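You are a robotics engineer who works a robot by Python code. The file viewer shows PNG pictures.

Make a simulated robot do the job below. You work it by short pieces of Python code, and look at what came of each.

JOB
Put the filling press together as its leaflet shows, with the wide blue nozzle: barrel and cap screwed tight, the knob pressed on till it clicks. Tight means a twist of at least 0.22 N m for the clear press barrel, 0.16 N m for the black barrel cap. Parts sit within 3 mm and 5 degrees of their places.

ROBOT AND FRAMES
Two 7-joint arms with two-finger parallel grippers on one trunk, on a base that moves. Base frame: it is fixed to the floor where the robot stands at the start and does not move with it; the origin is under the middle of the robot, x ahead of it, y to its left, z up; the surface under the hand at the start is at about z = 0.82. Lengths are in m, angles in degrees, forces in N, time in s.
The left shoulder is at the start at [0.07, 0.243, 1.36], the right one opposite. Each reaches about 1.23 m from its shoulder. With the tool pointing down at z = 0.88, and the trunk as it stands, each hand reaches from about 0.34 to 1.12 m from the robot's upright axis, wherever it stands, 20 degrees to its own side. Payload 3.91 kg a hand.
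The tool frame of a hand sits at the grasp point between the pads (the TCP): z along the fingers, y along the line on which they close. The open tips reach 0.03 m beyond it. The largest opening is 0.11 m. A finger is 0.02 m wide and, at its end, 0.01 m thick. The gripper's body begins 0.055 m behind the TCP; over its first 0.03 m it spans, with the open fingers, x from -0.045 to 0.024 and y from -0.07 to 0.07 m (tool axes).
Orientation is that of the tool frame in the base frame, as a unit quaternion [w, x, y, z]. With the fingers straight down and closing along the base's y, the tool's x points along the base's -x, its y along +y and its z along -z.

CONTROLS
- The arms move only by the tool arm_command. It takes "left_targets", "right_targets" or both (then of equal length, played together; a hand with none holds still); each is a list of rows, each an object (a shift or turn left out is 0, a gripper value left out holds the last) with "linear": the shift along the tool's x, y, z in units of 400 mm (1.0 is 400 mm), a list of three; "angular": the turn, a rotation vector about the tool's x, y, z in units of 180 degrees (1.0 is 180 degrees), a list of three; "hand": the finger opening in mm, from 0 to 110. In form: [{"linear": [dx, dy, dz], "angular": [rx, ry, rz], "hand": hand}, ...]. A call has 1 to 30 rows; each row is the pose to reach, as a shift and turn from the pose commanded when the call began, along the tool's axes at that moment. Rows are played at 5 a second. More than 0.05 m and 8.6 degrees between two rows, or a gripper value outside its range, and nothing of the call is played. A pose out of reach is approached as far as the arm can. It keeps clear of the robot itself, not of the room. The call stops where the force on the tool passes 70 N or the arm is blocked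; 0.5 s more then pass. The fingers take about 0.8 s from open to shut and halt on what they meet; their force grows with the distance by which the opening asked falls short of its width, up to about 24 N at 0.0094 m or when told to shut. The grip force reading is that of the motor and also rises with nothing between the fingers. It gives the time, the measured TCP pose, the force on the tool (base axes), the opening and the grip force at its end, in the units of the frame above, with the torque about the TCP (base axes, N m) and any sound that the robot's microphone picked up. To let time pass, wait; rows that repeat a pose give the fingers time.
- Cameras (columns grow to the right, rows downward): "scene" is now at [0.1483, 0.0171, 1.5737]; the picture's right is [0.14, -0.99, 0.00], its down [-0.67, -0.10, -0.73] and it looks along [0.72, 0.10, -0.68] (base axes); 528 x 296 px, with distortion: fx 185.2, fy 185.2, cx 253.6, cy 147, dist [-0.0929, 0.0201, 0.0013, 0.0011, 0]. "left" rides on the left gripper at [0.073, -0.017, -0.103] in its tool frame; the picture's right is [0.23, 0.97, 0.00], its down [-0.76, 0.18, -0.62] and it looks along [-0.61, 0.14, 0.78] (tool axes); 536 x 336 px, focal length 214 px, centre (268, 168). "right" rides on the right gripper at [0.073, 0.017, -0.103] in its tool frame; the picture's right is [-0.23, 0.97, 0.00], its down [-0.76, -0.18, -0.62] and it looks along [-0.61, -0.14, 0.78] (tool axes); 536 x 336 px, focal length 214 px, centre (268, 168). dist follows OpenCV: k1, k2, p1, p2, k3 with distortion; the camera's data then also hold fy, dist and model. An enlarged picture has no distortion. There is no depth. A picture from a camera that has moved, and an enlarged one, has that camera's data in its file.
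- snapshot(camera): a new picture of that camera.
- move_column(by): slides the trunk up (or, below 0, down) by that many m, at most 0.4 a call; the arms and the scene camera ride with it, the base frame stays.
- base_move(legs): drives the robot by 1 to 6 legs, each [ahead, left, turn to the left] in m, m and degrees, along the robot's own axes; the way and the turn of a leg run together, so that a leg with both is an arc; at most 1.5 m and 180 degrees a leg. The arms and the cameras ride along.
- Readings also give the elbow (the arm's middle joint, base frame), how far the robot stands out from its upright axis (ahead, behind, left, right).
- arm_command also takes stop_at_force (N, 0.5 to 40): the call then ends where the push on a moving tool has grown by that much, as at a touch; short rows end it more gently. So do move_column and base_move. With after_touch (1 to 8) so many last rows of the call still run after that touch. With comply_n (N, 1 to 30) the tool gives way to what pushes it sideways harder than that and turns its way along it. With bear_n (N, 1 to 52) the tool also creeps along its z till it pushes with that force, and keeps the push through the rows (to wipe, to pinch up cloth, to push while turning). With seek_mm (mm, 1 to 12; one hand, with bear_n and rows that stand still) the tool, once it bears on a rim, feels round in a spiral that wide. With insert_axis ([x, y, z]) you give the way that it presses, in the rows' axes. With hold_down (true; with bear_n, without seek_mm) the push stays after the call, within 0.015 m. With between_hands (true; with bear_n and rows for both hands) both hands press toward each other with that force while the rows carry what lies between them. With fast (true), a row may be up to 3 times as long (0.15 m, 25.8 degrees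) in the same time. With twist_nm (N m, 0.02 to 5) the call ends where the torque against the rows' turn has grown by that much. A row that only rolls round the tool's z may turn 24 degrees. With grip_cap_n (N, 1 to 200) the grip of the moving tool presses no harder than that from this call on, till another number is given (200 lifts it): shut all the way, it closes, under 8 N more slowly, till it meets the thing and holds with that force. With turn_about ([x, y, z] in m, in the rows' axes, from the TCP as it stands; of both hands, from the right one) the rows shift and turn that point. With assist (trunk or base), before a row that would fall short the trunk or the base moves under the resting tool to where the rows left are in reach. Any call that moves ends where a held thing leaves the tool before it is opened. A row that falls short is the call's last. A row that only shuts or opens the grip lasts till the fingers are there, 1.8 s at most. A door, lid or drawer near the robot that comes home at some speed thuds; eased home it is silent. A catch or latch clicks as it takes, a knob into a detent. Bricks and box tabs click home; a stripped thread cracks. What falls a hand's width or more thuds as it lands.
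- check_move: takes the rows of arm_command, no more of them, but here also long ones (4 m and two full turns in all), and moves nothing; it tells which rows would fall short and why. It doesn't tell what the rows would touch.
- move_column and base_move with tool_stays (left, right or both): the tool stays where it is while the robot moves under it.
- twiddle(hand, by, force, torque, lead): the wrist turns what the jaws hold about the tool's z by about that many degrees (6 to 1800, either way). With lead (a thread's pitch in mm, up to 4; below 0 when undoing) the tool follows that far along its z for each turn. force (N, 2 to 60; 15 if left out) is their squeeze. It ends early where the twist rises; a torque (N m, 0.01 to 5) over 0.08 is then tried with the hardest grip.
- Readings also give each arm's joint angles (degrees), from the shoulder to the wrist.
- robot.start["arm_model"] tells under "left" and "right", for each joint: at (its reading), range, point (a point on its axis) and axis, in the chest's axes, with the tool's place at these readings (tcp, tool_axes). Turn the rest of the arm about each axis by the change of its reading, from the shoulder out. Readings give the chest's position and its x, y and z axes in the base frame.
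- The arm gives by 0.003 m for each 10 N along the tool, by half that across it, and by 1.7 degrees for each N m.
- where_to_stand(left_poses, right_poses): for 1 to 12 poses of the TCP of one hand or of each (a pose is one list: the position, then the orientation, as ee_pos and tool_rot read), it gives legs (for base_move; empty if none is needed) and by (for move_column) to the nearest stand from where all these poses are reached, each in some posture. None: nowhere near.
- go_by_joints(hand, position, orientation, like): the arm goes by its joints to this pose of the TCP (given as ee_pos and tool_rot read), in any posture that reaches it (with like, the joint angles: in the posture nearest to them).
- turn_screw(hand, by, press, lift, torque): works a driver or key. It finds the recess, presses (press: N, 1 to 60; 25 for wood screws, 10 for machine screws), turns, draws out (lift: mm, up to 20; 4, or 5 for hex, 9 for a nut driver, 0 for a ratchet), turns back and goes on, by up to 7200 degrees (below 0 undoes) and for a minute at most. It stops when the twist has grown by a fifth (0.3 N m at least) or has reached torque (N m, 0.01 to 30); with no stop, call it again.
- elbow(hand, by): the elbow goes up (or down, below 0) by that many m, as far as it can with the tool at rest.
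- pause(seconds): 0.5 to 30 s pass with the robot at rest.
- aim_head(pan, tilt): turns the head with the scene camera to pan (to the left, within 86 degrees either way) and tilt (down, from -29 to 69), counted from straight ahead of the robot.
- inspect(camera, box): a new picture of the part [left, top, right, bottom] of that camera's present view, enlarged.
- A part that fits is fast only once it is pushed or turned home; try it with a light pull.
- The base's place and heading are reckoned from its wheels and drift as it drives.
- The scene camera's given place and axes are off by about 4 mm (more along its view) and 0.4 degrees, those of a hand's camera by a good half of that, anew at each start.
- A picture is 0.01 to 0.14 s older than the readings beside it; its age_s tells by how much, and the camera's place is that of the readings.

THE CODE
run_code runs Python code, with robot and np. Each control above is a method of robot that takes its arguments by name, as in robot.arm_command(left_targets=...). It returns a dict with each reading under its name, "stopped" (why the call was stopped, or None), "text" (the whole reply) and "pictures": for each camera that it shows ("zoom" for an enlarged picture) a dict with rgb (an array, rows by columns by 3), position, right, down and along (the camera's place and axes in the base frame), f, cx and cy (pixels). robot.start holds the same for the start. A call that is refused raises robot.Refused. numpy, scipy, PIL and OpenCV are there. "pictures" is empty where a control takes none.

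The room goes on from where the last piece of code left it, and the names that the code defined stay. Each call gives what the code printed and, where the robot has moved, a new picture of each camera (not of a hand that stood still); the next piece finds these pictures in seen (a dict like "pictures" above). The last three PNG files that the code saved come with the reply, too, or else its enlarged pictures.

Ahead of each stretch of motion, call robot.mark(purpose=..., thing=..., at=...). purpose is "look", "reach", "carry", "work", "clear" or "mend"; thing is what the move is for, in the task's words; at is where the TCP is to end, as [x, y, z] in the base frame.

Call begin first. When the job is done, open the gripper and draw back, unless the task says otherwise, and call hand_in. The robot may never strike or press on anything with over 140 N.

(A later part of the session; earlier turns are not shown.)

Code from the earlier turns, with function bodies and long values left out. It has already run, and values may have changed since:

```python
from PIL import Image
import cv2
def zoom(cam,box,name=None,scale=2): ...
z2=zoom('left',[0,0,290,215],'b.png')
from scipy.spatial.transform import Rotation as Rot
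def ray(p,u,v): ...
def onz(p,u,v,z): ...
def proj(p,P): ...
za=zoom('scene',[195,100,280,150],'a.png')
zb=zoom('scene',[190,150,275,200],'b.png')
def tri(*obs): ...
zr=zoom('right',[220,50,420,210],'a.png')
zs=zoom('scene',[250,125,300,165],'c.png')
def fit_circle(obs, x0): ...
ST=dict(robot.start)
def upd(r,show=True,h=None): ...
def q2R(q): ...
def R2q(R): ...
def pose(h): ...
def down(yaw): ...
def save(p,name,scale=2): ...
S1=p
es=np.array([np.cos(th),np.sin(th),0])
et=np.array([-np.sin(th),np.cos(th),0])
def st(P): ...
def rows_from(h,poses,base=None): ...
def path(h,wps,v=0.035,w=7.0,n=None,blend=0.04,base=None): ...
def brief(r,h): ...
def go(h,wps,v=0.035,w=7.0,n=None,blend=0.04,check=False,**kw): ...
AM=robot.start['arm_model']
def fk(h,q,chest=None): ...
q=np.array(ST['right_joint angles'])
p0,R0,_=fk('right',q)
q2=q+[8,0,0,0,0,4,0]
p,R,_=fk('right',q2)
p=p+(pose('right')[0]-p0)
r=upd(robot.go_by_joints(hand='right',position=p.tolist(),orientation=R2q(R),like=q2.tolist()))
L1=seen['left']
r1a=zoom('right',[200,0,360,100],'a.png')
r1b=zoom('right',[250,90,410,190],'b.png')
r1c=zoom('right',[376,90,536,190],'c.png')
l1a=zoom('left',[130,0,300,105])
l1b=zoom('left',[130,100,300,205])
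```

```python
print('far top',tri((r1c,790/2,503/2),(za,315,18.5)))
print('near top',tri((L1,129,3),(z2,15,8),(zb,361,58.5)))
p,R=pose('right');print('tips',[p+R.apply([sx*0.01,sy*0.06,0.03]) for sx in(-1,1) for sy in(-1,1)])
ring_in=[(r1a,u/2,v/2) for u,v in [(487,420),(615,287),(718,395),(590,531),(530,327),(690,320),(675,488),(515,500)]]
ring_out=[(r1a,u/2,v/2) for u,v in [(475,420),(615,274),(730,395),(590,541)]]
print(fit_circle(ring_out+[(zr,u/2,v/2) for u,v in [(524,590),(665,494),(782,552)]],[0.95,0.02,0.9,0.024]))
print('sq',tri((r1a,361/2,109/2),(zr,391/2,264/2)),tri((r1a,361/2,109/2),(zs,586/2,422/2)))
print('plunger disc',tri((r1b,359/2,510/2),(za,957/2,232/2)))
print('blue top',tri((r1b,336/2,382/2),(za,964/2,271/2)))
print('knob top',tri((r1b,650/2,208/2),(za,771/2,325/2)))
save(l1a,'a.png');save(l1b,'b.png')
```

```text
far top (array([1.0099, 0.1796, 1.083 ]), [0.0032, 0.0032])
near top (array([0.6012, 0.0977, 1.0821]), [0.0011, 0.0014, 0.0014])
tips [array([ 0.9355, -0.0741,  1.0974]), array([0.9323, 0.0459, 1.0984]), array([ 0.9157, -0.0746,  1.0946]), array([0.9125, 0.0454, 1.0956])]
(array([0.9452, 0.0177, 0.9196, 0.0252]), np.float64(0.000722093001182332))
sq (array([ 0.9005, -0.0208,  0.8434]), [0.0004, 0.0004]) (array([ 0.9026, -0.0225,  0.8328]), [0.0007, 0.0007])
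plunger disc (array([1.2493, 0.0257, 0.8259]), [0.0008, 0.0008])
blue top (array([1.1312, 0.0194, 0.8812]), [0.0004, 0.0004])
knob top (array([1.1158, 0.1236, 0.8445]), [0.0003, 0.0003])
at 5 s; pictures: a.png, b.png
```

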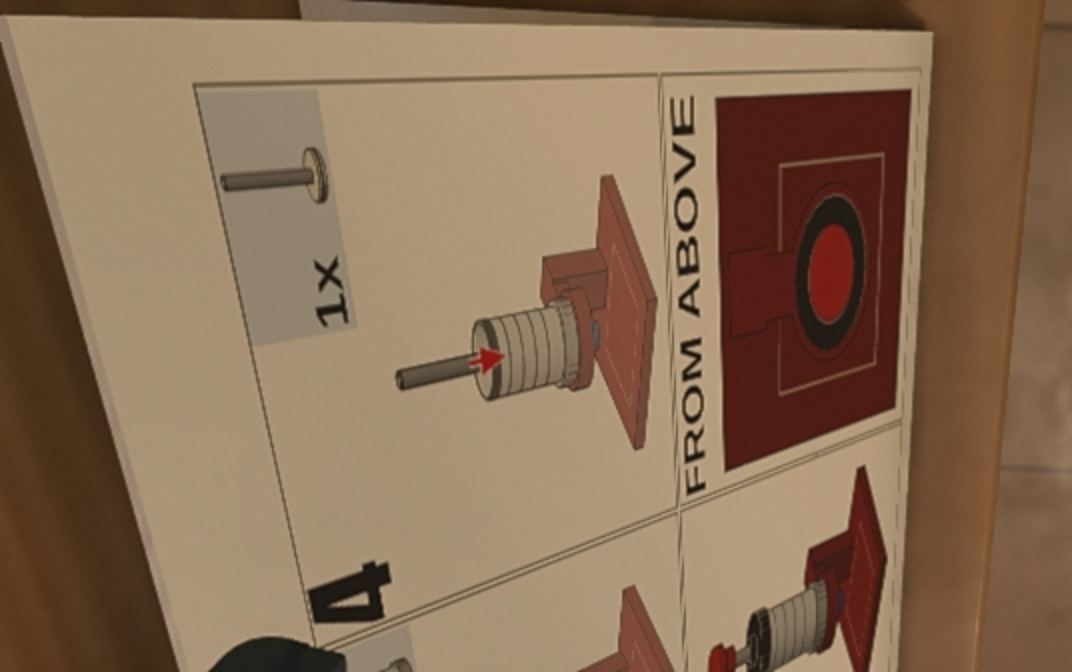

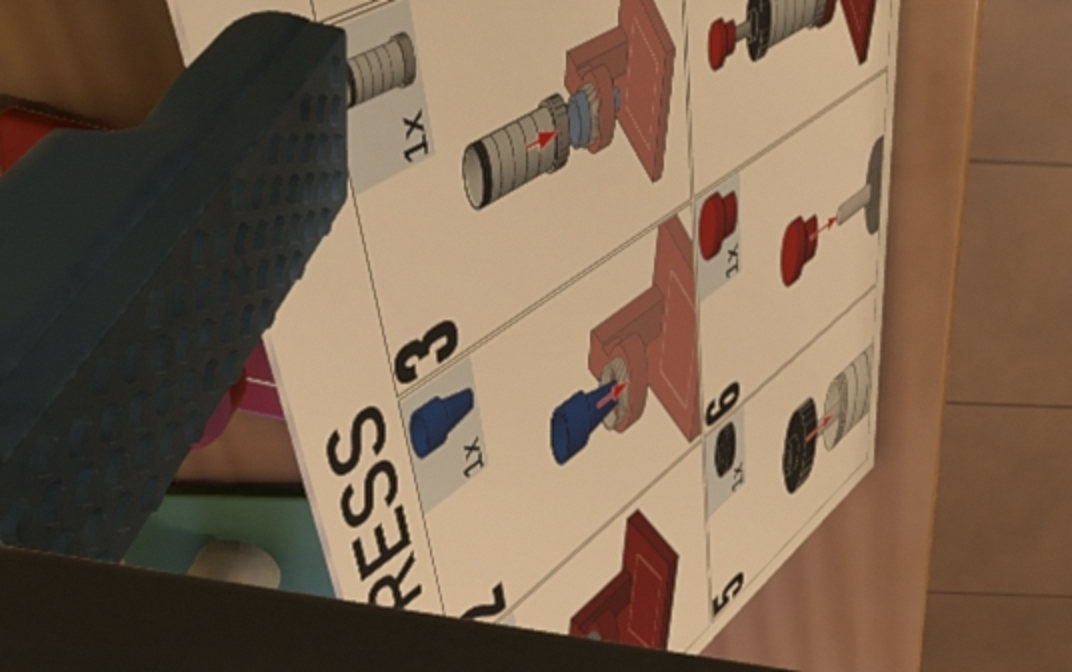

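```python
robot.mark(purpose='mend',thing='right forearm away from the wall',at=[0.91,0.035,1.14])
r=upd(robot.base_move(legs=[[-0.01,0.05,0]]),False);brief(r,'right')
r=upd(robot.move_column(by=0.014))
```

```text
right t 6.8 pos [0.9076 0.0427 1.1278] yaw 1.8 z-axis [ 0.1416  0.0083 -0.9899] F [0.2, 0.5, 0.2] T [-0.02, 0.0, 0.0] w 0.1101 gf 0.0 
  q [43.9, -1.3, -23.8, 78.3, 14.1, -110.7, 24.0] elb [0.4603, -0.165, 1.114] stopped: None
  > the right forearm leant on something, up to 12 N
  > stops so far: 1
time_s: 7.7
left_ee_pos: [0.6306, 0.3001, 1.2583]
left_tool_rot: [0.0, -0.001, 1.0, -0.001]
left_ft_force: [0.0, -0.9, 0.3]
left_wrist_torque: [0.03, -0.02, -0.02]
left_width: 0.1102
left_gripper_force: 0.0
left_joint angles: [56.8, 52.9, -54.8, 123.5, 77.1, -106.6, 62.6]
left_elbow: [0.364, 0.7068, 1.3214]
right_ee_pos: [0.9087, 0.0392, 1.1393]
right_tool_rot: [0.071, -0.015, 0.997, 0.005]
right_ft_force: [0.4, -0.2, 0.4]
right_wrist_torque: [-0.01, 0.0, 0.02]
right_width: 0.1101
right_gripper_force: 0.0
right_joint angles: [43.9, -1.3, -23.7, 78.4, 14.1, -110.7, 24.0]
right_elbow: [0.4583, -0.164, 1.1284]
trunk travel left (down, up): [-0.939, 0.001]
robot x, y, heading: [-0.0094, 0.0505, 0.2]
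stands out: [0.958, 0.27, 0.753, 0.311]
chest position: [0.0031, 0.0553, 1.4924]
chest axes: [[1.0, 0.0013, -0.0095], [-0.0013, 1.0, -0.0035], [0.0095, 0.0035, 0.9999]]
head pan, tilt: [61.9, 45.0]
stops so far: 1
at 8 s; pictures: scene, right, left
```

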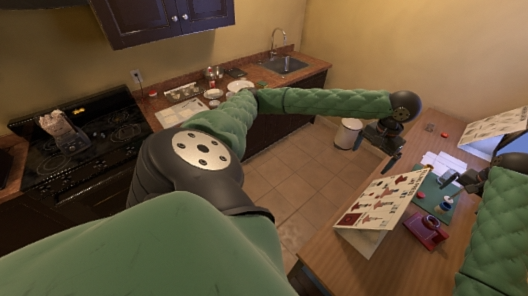

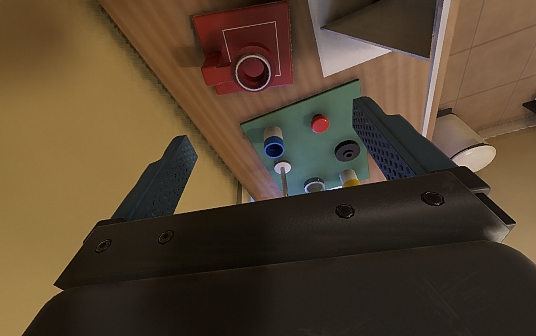

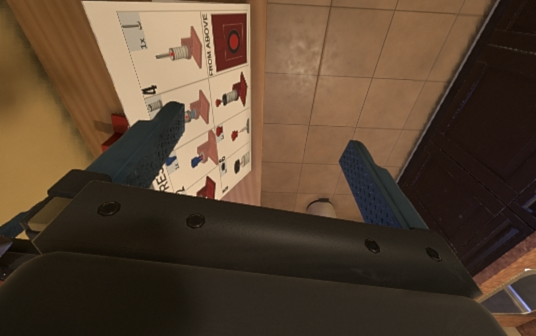

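```python
S3=seen['scene'];R2=seen['right']
X,e=tri((S1,100.5,25),(S3,111,50));print(st(X),e)
X,e=tri((S1,229.5,4.5),(S3,231,26));print(st(X),e)
r2a=zoom('right',[170,0,330,100],'a.png')
r2b=zoom('right',[230,100,390,200],'b.png')
save(S3,'c.png')
```

```text
[0.1824 1.5978 1.3733] [0.0052, 0.0052]
[0.9948 1.4215 1.3966] [0.0149, 0.0149]
at 8 s; pictures: a.png, b.png, c.png
```

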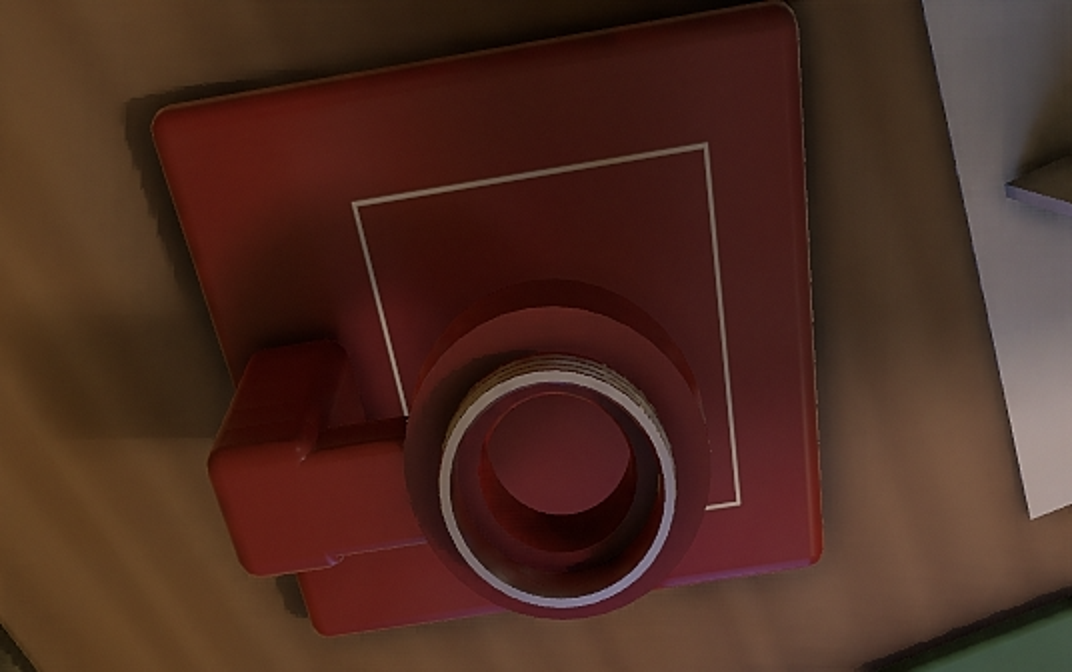

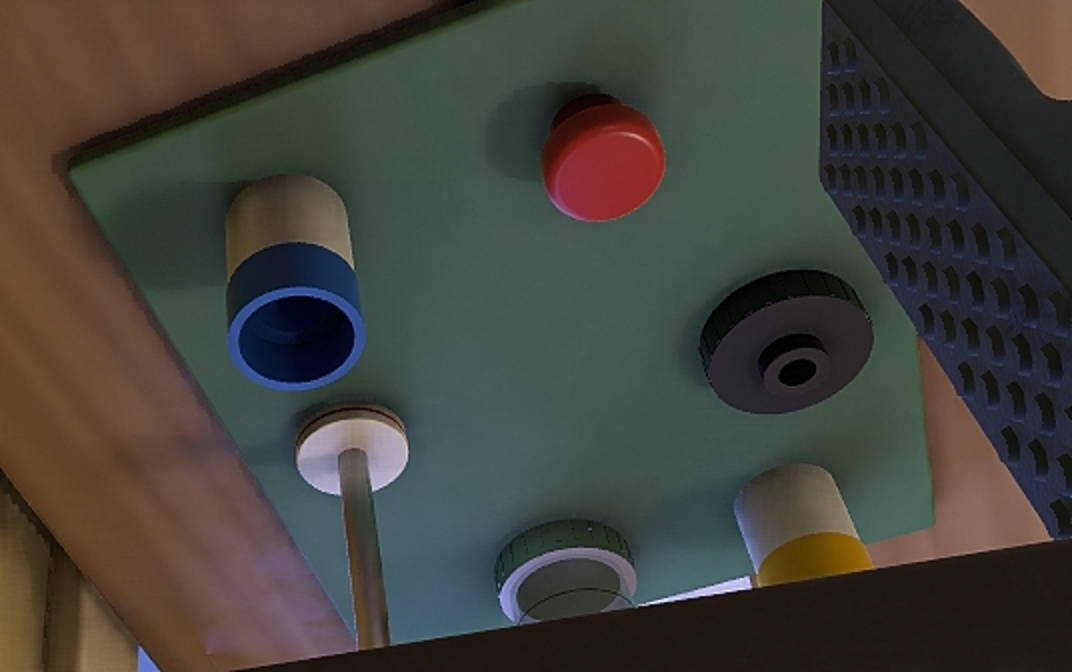

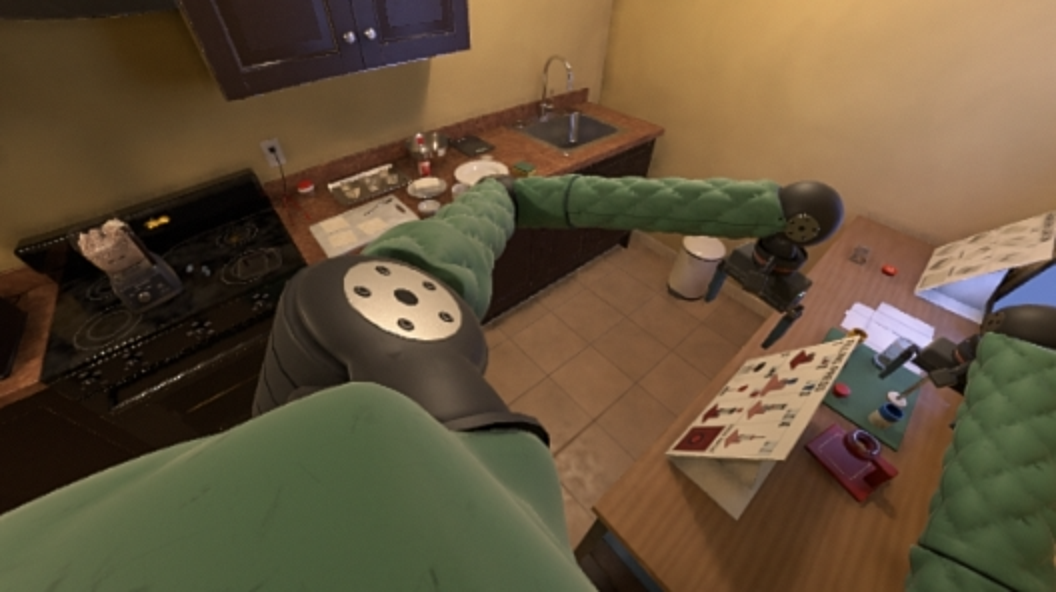

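```python
robot.mark(purpose='reach',thing='wide blue nozzle',at=[1.13,0.02,1.15])
r=upd(robot.base_move(legs=[[-0.02,0.56,0]]))
if not r['stopped']:
    x,y,hd=ST['robot x, y, heading']
    go('right',[([x+0.56,y-0.34,1.25],down(-10))],check=True)
```

```text
time_s: 12.1
left_ee_pos: [0.607, 0.8509, 1.2585]
left_tool_rot: [0.0, 0.0, 1.0, -0.001]
left_ft_force: [0.2, 0.4, -0.1]
left_wrist_torque: [0.03, 0.0, -0.02]
left_width: 0.1102
left_gripper_force: 0.1
left_joint angles: [56.8, 52.8, -54.8, 123.6, 77.2, -106.6, 62.7]
left_elbow: [0.3396, 1.2591, 1.3206]
right_ee_pos: [0.884, 0.5904, 1.1418]
right_tool_rot: [0.071, -0.015, 0.997, 0.006]
right_ft_force: [0.3, -0.4, -0.9]
right_wrist_torque: [0.04, -0.02, 0.01]
right_width: 0.1101
right_gripper_force: 0.0
right_joint angles: [43.8, -1.2, -23.7, 78.5, 14.2, -110.8, 24.0]
right_elbow: [0.4361, 0.3876, 1.1291]
trunk travel left (down, up): [-0.939, 0.001]
robot x, y, heading: [-0.0338, 0.602, 0.0]
stands out: [0.958, 0.27, 0.751, 0.312]
chest position: [-0.0184, 0.6058, 1.4928]
chest axes: [[0.9999, 0.0015, -0.0102], [-0.0016, 1.0, -0.0023], [0.0102, 0.0023, 0.9999]]
head pan, tilt: [61.9, 45.0]
stops so far: 1
17 every row is in reach
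at 12 s; pictures: scene, right, left
```

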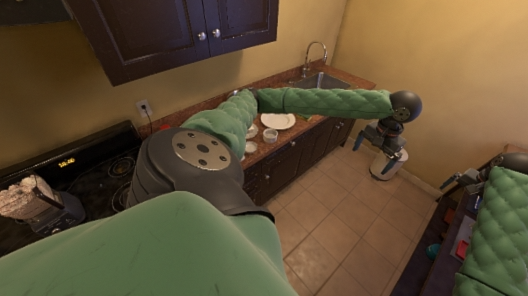

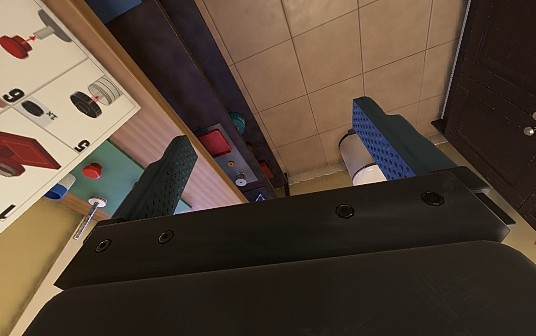

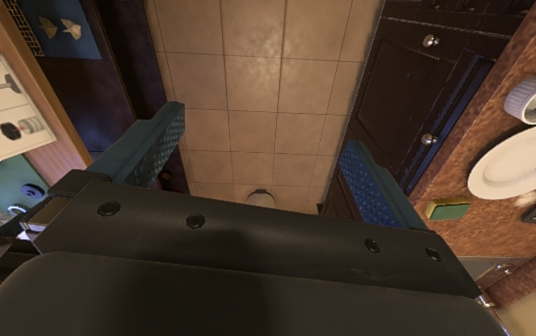

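```python
lf=zoom('right',[0,0,160,200],'a.png')
x,y,hd=ST['robot x, y, heading']
robot.mark(purpose='clear',thing='right arm folded for the drive',at=[x+0.56,y-0.34,1.25])
r=go('right',[([x+0.56,y-0.34,1.25],down(-10))])
print(ST['stands out'],ST['chest position'])
robot.mark(purpose='reach',thing='wide blue nozzle',at=[1.13,0.02,1.15])
r=upd(robot.aim_head(pan=0,tilt=50),False)
```

```text
right t 16.6 pos [0.5224 0.2634 1.252 ] yaw -10.1 z-axis [-0.0004 -0.004  -1.    ] F [-1.0, -1.1, -0.5] T [0.02, 0.0, 0.0] w 0.1101 gf 0.0 
  q [48.7, 68.8, -49.5, 132.5, 80.0, -100.2, 67.9] elb [0.2204, -0.1328, 1.3651] stopped: None
  > right joints allow a turn about the tool's z of: [100.0, -240.0]
  > stops so far: 1
[0.701, 0.27, 0.749, 0.83] [-0.0223, 0.6007, 1.494]
at 18 s; pictures: scene, right, a.png
```

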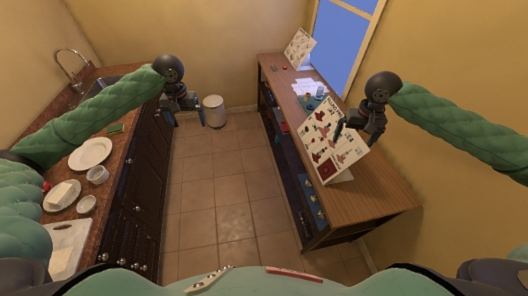

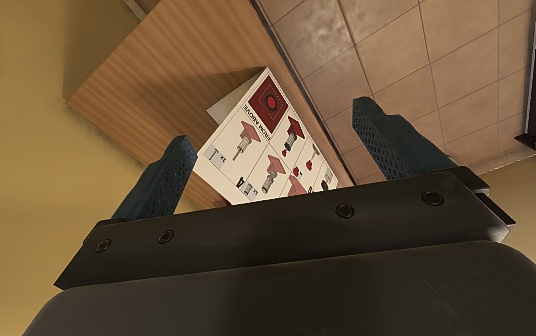

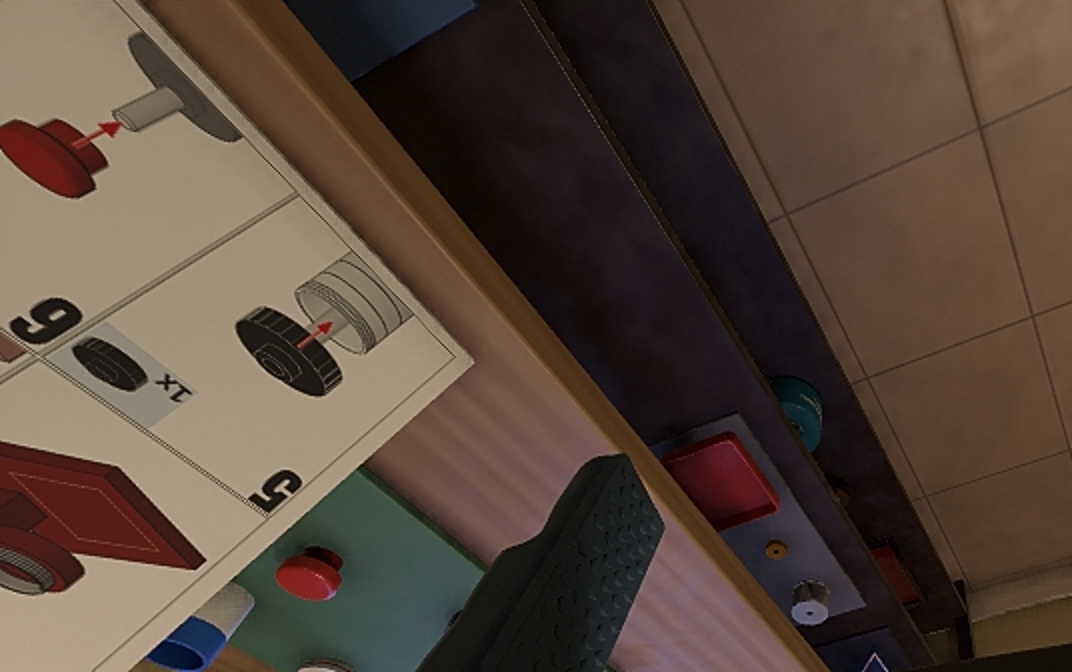

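```python
S4=seen['scene']
print('far wall',st(onz(S4,245,107,0)),'bin',st(onz(S4,217,129,0)),'table edge',st(onz(S4,330,228,0.815)),st(onz(S4,257,54,0.815)),'counter',st(onz(S4,77,262,0.9)))
b0=np.array(ST['robot x, y, heading'])
r=upd(robot.base_move(legs=[[0.45,0.16,-15]]),False)
b1=np.array(ST['robot x, y, heading']);print(b0,b1,b1-b0,r['stopped'],st(b1))
```

```text
far wall [2.367  0.2737 0.    ] bin [1.9916 0.7056 0.    ] table edge [0.3924 0.175  0.815 ] [2.2398 0.1328 0.815 ] counter [0.4305 1.2418 0.9   ]
[-0.0338  0.6018  0.    ] [  0.4256   0.6974 -15.6   ] [  0.4594   0.0956 -15.6   ] None [  0.555    0.5995 -15.6   ]
at 23 s; pictures: scene, right, left
```

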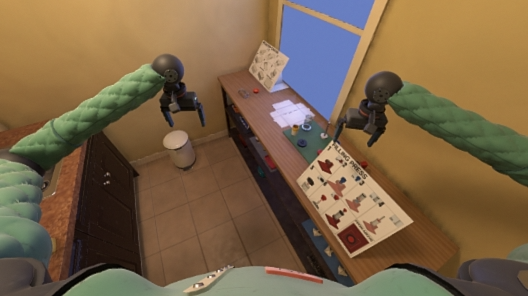

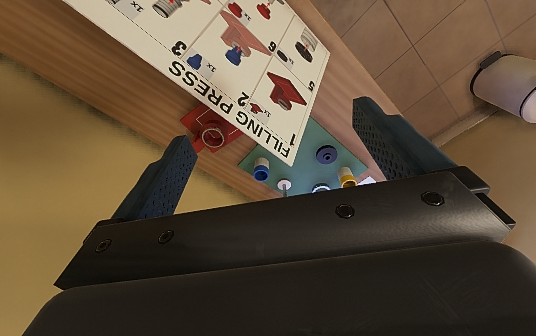

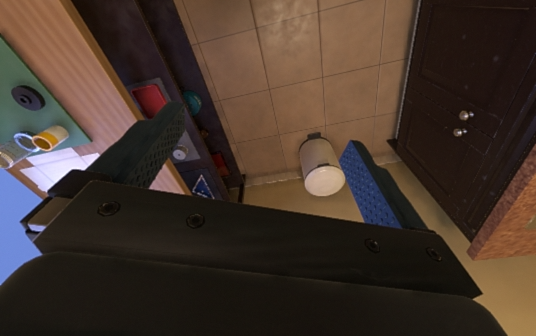

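```python
lf=zoom('scene',[290,135,420,262],'a.png')
def leg(a,b):
    d=np.array(b[:2])-np.array(a[:2]);dth=np.radians(b[2]-a[2]);m=np.radians(a[2])+dth/2
    k=1 if abs(dth)<1e-6 else (dth/2)/np.sin(dth/2)
    return [float(k*(np.cos(m)*d[0]+np.sin(m)*d[1])),float(k*(-np.sin(m)*d[0]+np.cos(m)*d[1])),float(b[2]-a[2])]
pts=[b1]+[np.r_[(s*es+t*et)[:2],h] for s,t,h in [(0.84,0.61,-45),(1.12,0.61,-74),(1.39,0.60,-100)]]
legs=[leg(pts[i],pts[i+1]) for i in range(3)];print(legs)
r=upd(robot.base_move(legs=legs))
```

```text
[[0.20805702589773767, 0.19956597858114974, -29.4], [0.09260635930036662, 0.26743120945636006, -29.0], [-0.029804763523415333, 0.2708825730179459, -26.0]]
time_s: 29.8
left_ee_pos: [1.3614, 0.1768, 1.2583]
left_tool_rot: [0.0, 0.772, 0.635, 0.0]
left_ft_force: [0.5, 0.3, 0.0]
left_wrist_torque: [0.01, 0.04, 0.01]
left_width: 0.1102
left_gripper_force: 0.1
left_joint angles: [56.6, 53.1, -54.7, 123.2, 77.2, -106.3, 62.1]
left_elbow: [1.8111, 0.361, 1.3179]
right_ee_pos: [0.8012, 0.3713, 1.2529]
right_tool_rot: [-0.003, 0.826, 0.564, -0.002]
right_ft_force: [0.0, -0.7, 0.0]
right_wrist_torque: [-0.02, -0.03, -0.01]
right_width: 0.1101
right_gripper_force: 0.0
right_joint angles: [48.7, 68.8, -49.5, 132.5, 80.0, -100.2, 67.9]
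right_elbow: [0.4707, 0.7437, 1.3678]
trunk travel left (down, up): [-0.939, 0.001]
robot x, y, heading: [1.2395, 0.852, -101.1]
stands out: [0.701, 0.27, 0.751, 0.828]
chest position: [1.2385, 0.8421, 1.4932]
chest axes: [[-0.192, -0.9814, -0.0074], [0.9814, -0.192, -0.0002], [-0.0012, -0.0073, 1.0]]
head pan, tilt: [0.1, 50.0]
stops so far: 1
at 30 s; pictures: scene, right, left, a.png
```

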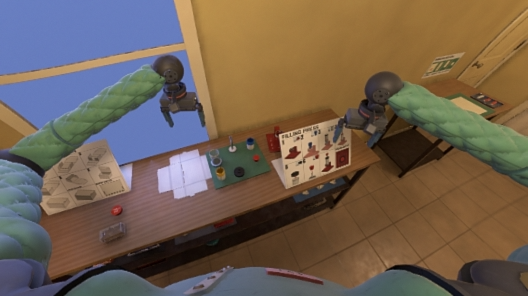

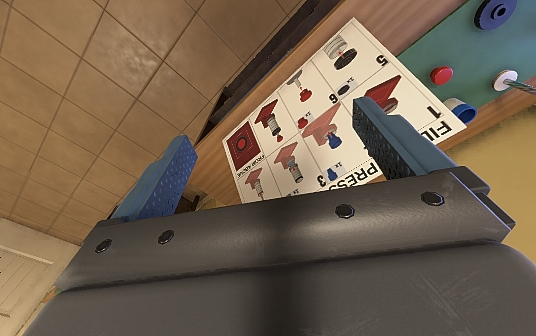

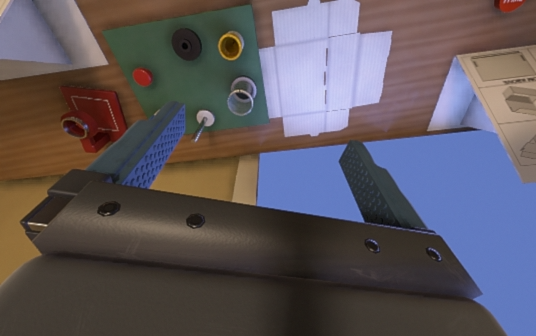

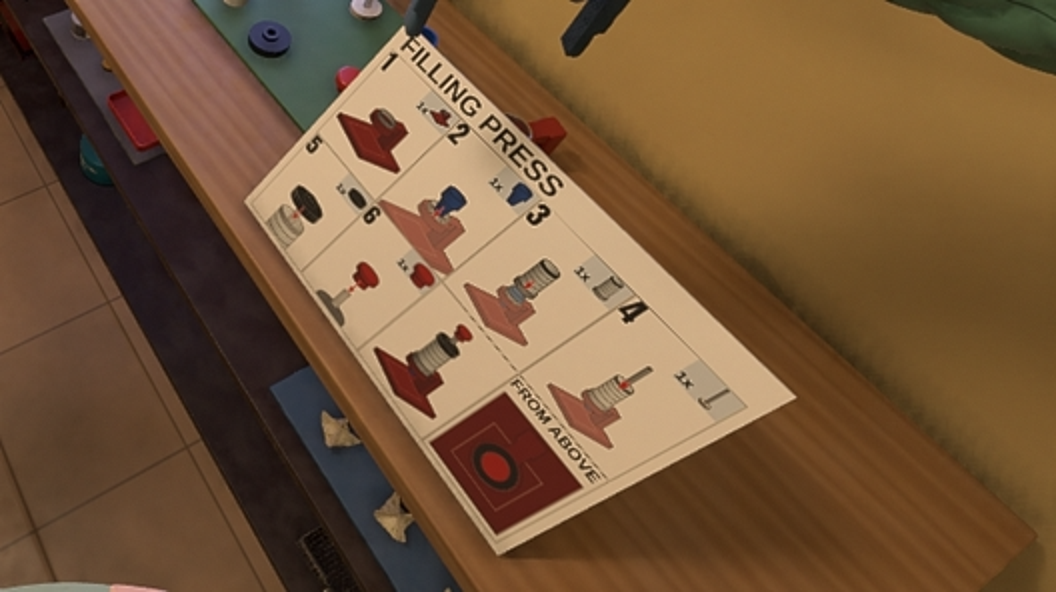

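```python
S5=seen['scene'];L5=seen['left'];R5=seen['right']
s5a=zoom('scene',[200,131,288,181],'a.png')
s5b=zoom('scene',[225,110,313,160],'b.png')
l5a=zoom('left',[115,15,280,150],'c.png')
l5b=zoom('left',[45,80,150,155]);l5c=zoom('left',[170,70,270,146]);l5d=zoom('left',[120,25,220,92])
r5a=zoom('right',[420,55,536,128]);r5b=zoom('right',[446,0,536,56]);r5c=zoom('right',[235,65,335,150]);r5d=zoom('right',[265,100,365,200])
```

```text
at 30 s; pictures: a.png, b.png, c.png
```

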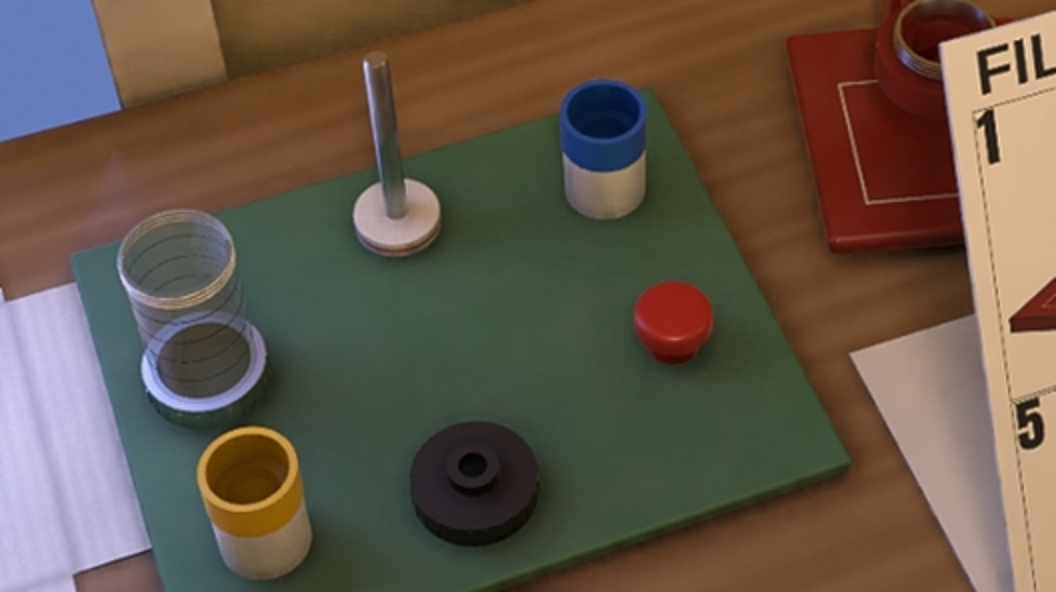

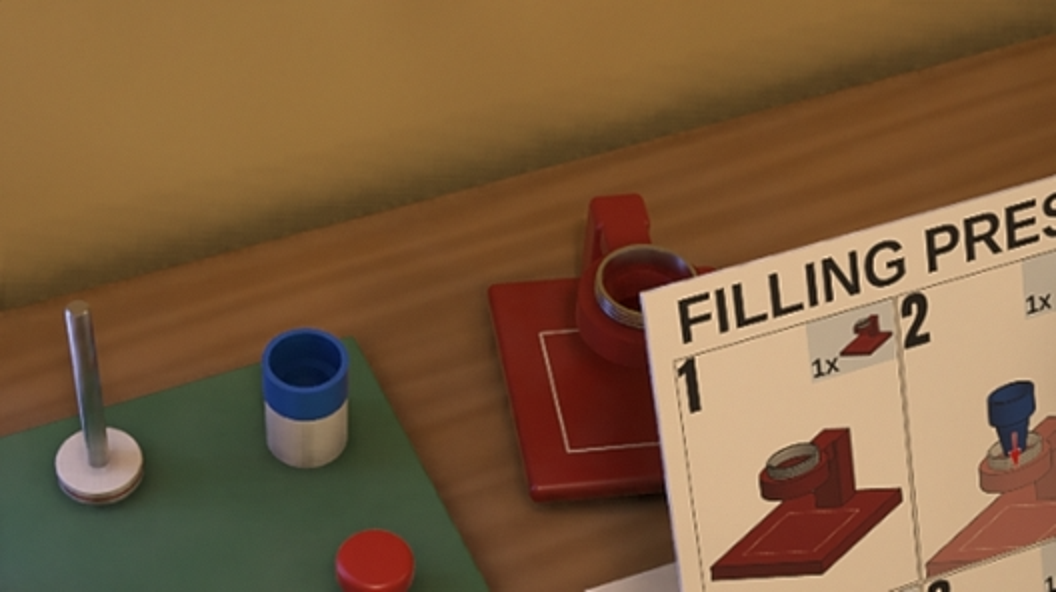

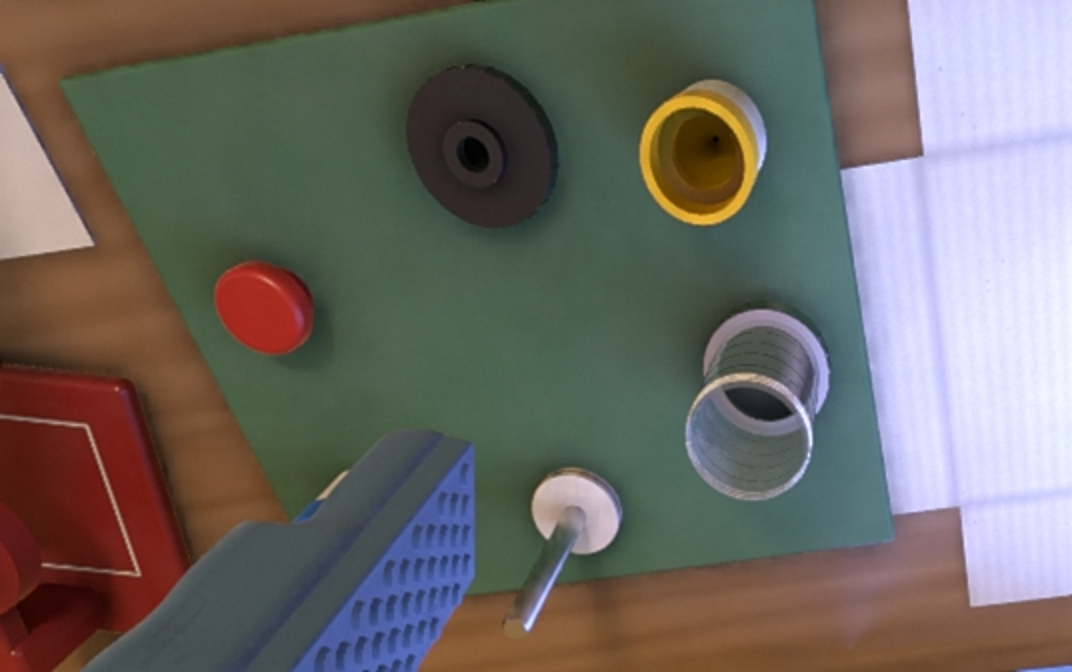

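```python
save(l5b,'a.png');save(l5c,'b.png');save(r5a,'c.png')
```

```text
at 30 s; pictures: a.png, b.png, c.png
```

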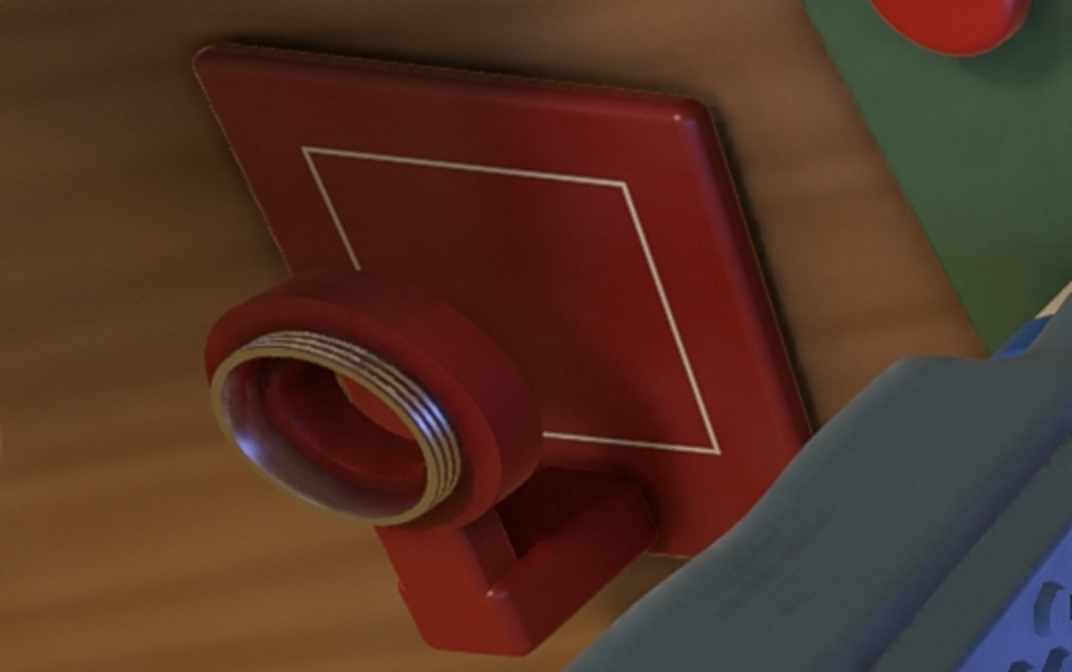

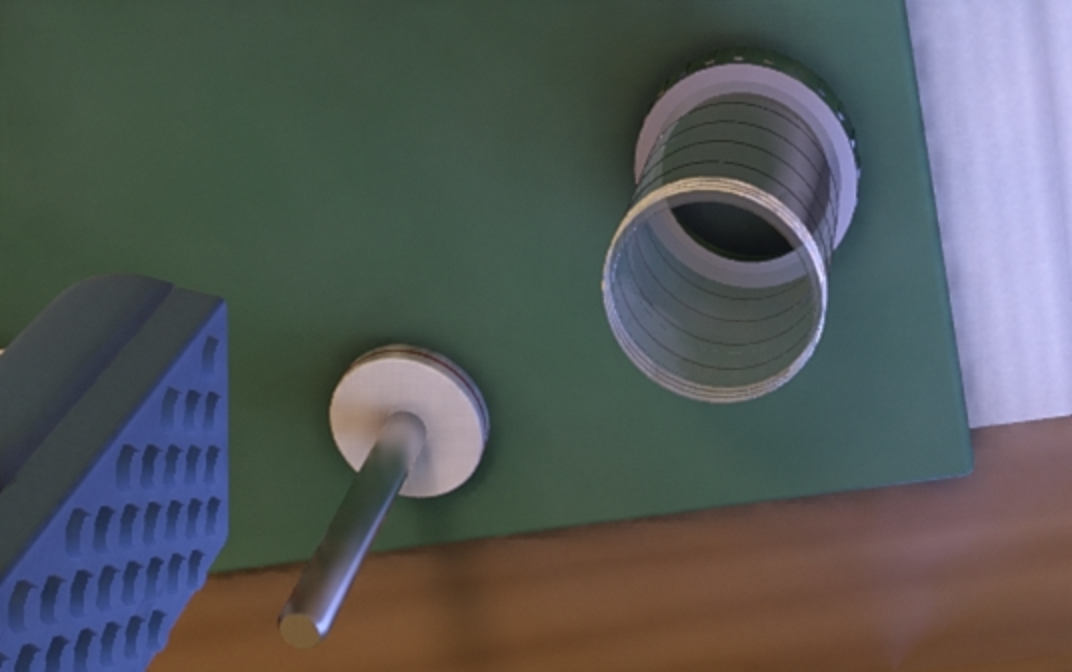

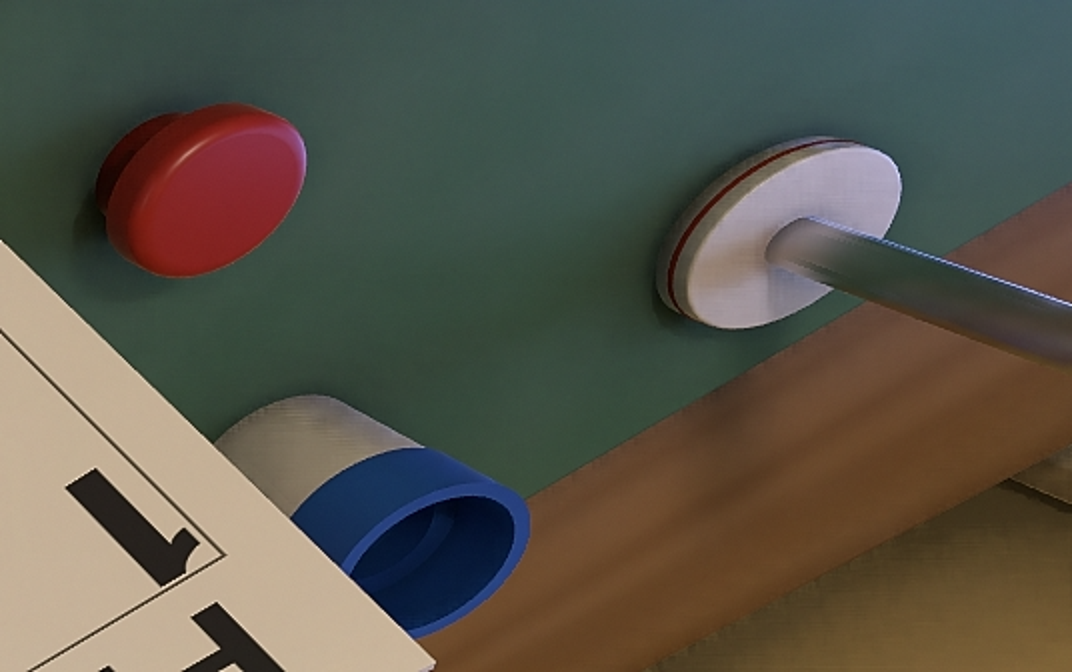

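```python
save(l5d,'a.png');save(r5c,'b.png');save(r5d,'c.png')
```

```text
at 30 s; pictures: a.png, b.png, c.png
```

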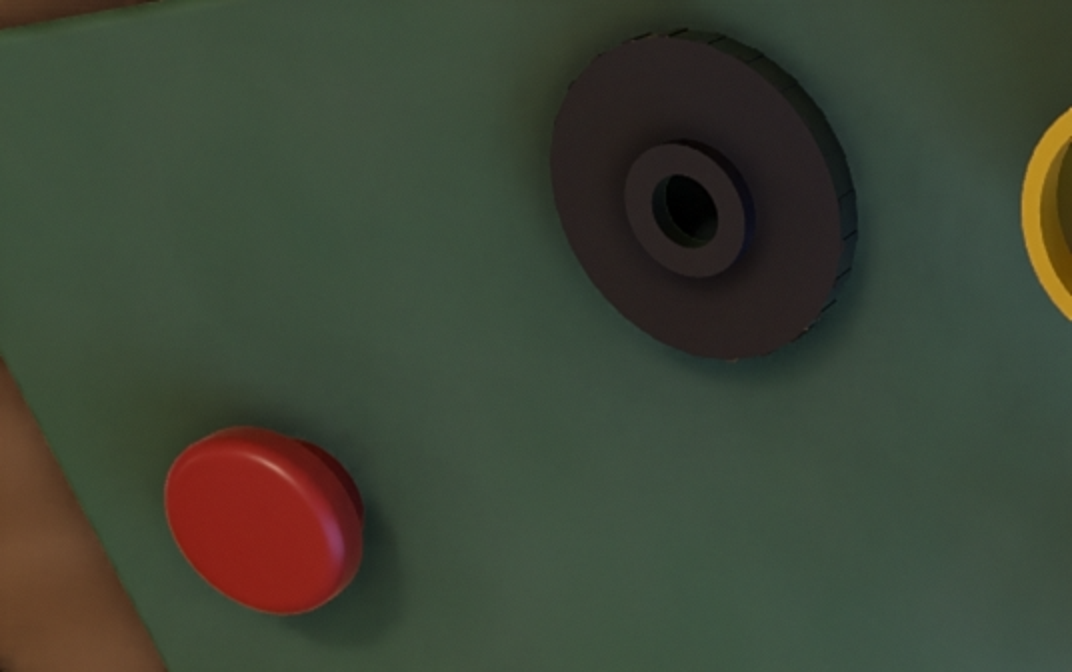

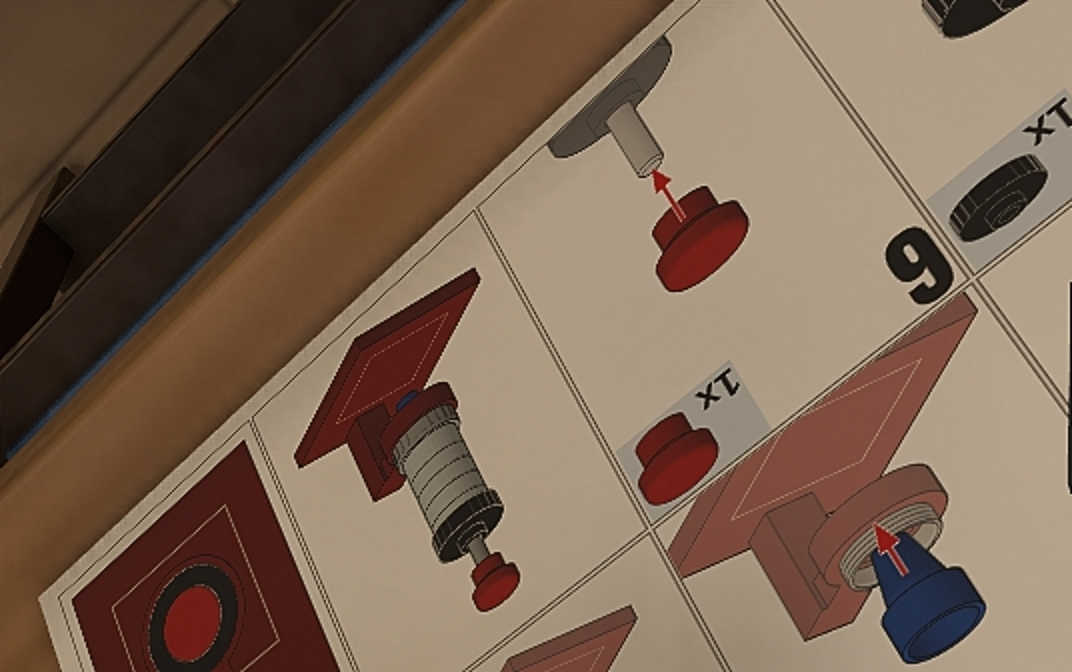

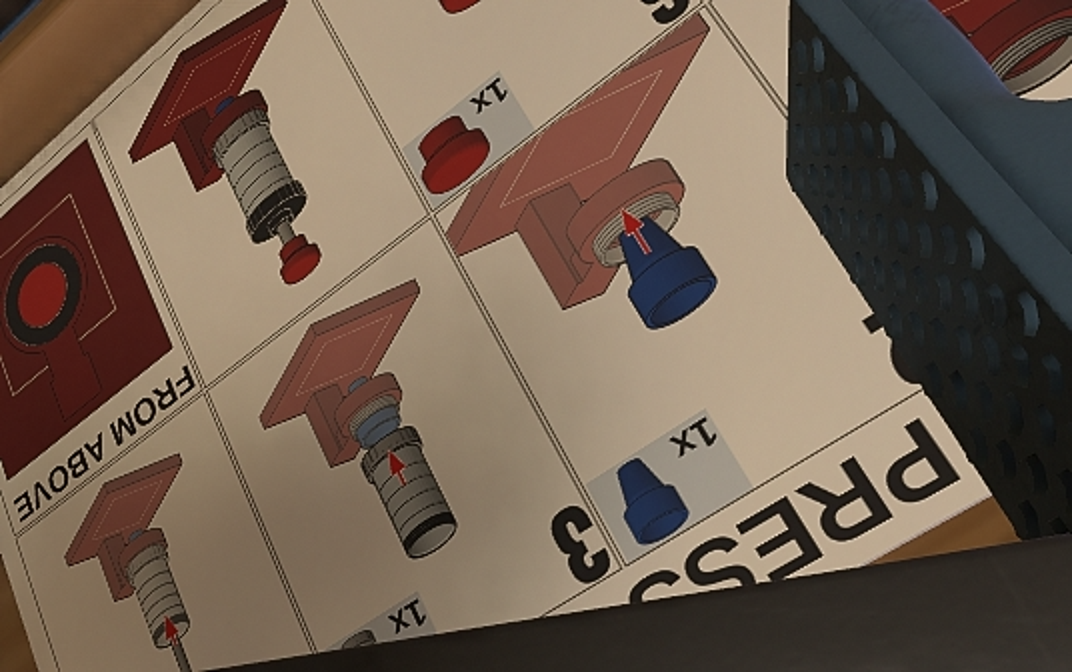

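```python
def T2(*obs): return tri(*[(p,u/2,v/2) for p,u,v in obs])
print('rod top',T2((s5a,375,59),(l5c,299,630)))
print('disc top',T2((s5a,397,213),(l5c,405,427),(r5a,794,238)))
print('cap boss',T2((s5a,472,464),(l5d,685,210)))
print('knob top',T2((s5a,673,313),(l5d,255,527),(r5a,212,196)))
print('barrel top',T2((s5a,176,254),(l5c,713,298)))
print('yellow top',T2((s5a,248,467),(l5a,698,160)))
print('blue top',T2((s5a,603,110),(r5a,433,562)))
print('sq1',T2((s5b,569,451),(l5b,625,184)),'sq2',T2((s5b,540,332),(l5b,718,452)))
print('ring top',T2((s5b,646,278),(l5b,324,437)))
print('mat corner',T2((s5a,850,460),(l5a,61,80)),T2((s5a,71,255),(l5c,973,472)))
print('leaf base',T2((s5a,850,353),(l5a,94,245)),'leaf top',T2((s5b,641,292),(r5a,436,664)))
def C2(x0,*obs): return fit_circle([(p,u/2,v/2) for p,pts in obs for u,v in pts],x0)
def circ_z(p,pts,z):
    P=np.array([onz(p,u/2,v/2,z)[:2] for u,v in pts]);A=np.c_[2*P,np.ones(len(P))]
    s=np.linalg.lstsq(A,(P**2).sum(1),rcond=None)[0];return np.r_[s[:2],z,np.sqrt(s[2]+s[0]**2+s[1]**2)]
```

```text
rod top (array([1.2027, 0.0004, 0.9491]), [0.0038, 0.0038])
disc top (array([1.2037, 0.0037, 0.8394]), [0.0044, 0.0034, 0.0015])
cap boss (array([1.1869, 0.1689, 0.8471]), [0.0018, 0.0018])
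knob top (array([1.0798, 0.1045, 0.8534]), [0.0031, 0.003, 0.0005])
barrel top (array([1.3058, 0.0742, 0.9141]), [0.002, 0.002])
yellow top (array([1.2862, 0.1749, 0.8818]), [0.0005, 0.0005])
blue top (array([1.0959, 0.0008, 0.8882]), [0.0018, 0.0018])
sq1 (array([0.9636, 0.0393, 0.8328]), [0.0029, 0.0029]) sq2 (array([ 0.9583, -0.043 ,  0.8352]), [0.0035, 0.0035])
ring top (array([0.9222, 0.0045, 0.9181]), [0.0031, 0.0031])
mat corner (array([1.0109, 0.1874, 0.8268]), [0.0018, 0.0018]) (array([ 1.3732, -0.0257,  0.8028]), [0.0015, 0.0015])
leaf base (array([0.9929, 0.1212, 0.8189]), [0.0027, 0.0027]) leaf top (array([0.9887, 0.1626, 1.0824]), [0.0012, 0.0012])
at 30 s; pictures: none, as the robot has not moved
```

```python
def circ3(c,n=72,R=None,a0=0,a1=360):
    a=np.radians(np.linspace(a0,a1,n,endpoint=False));P=np.c_[c[3]*np.cos(a),c[3]*np.sin(a),np.zeros(n)]
    if R is not None: P=R.apply(P)
    return P+np.array(c[:3])
def overlay(p,curves,name,scale=2,pts=None,gain=1):
    im=cv2.resize(np.clip(p['rgb'].astype(float)*gain,0,255).astype(np.uint8),None,fx=scale,fy=scale,interpolation=cv2.INTER_CUBIC)
    cols=[(0,255,0),(255,255,0),(0,255,255),(255,0,255),(255,128,0),(255,255,255)]
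    for i,C in enumerate(curves):
        for u,v in proj(p,C)*scale:
            if abs(u)<5000 and abs(v)<5000: cv2.circle(im,(int(u),int(v)),1,cols[i%6],-1)
    if pts is not None:
        for u,v in np.array(pts)*scale: cv2.circle(im,(int(u),int(v)),1,(255,0,0),-1)
    Image.fromarray(im).save(name)
gl=zoom('scene',[140,50,225,135]);gr=zoom('scene',[325,68,410,153])
for g,h,nm in((gl,'left','a.png'),(gr,'right','b.png')):
    p,R=pose(h)
    overlay(g,[circ3([*p[:2],p[2]+0.11,0.11]),circ3([*p[:2],p[2]+0.07,0.08]),[p+R.apply([0.073,-0.017 if h=='left' else 0.017,-0.103])],[p+R.apply([0,s*0.055,0.03]) for s in(-1,1)]],nm)
print(circ_z(l5b,[(211,390),(265,346),(345,376),(415,435),(436,485),(390,526),(310,503),(240,452)],0.918))
for z in(0.90,0.905,0.91):
    print('hole',circ_z(l5b,[(272,385),(283,415),(320,448),(370,472),(410,477),(285,363)],z))
    print('red ring',circ_z(l5b,[(205,355),(225,315),(280,300),(360,323),(450,390),(500,470),(480,518),(440,531)],z))
overlay(l5b,[],'c.png',gain=1.8)
```

```text
[0.9187 0.0005 0.918  0.0247]
hole [ 0.9128 -0.0019  0.9     0.0186]
red ring [ 0.9106 -0.0046  0.9     0.0342]
hole [0.9177 0.0009 0.905  0.0184]
red ring [ 0.9154 -0.0019  0.905   0.0338]
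hole [0.9225 0.0036 0.91   0.0182]
red ring [0.9203 0.0009 0.91   0.0335]
at 30 s; pictures: a.png, b.png, c.png
```

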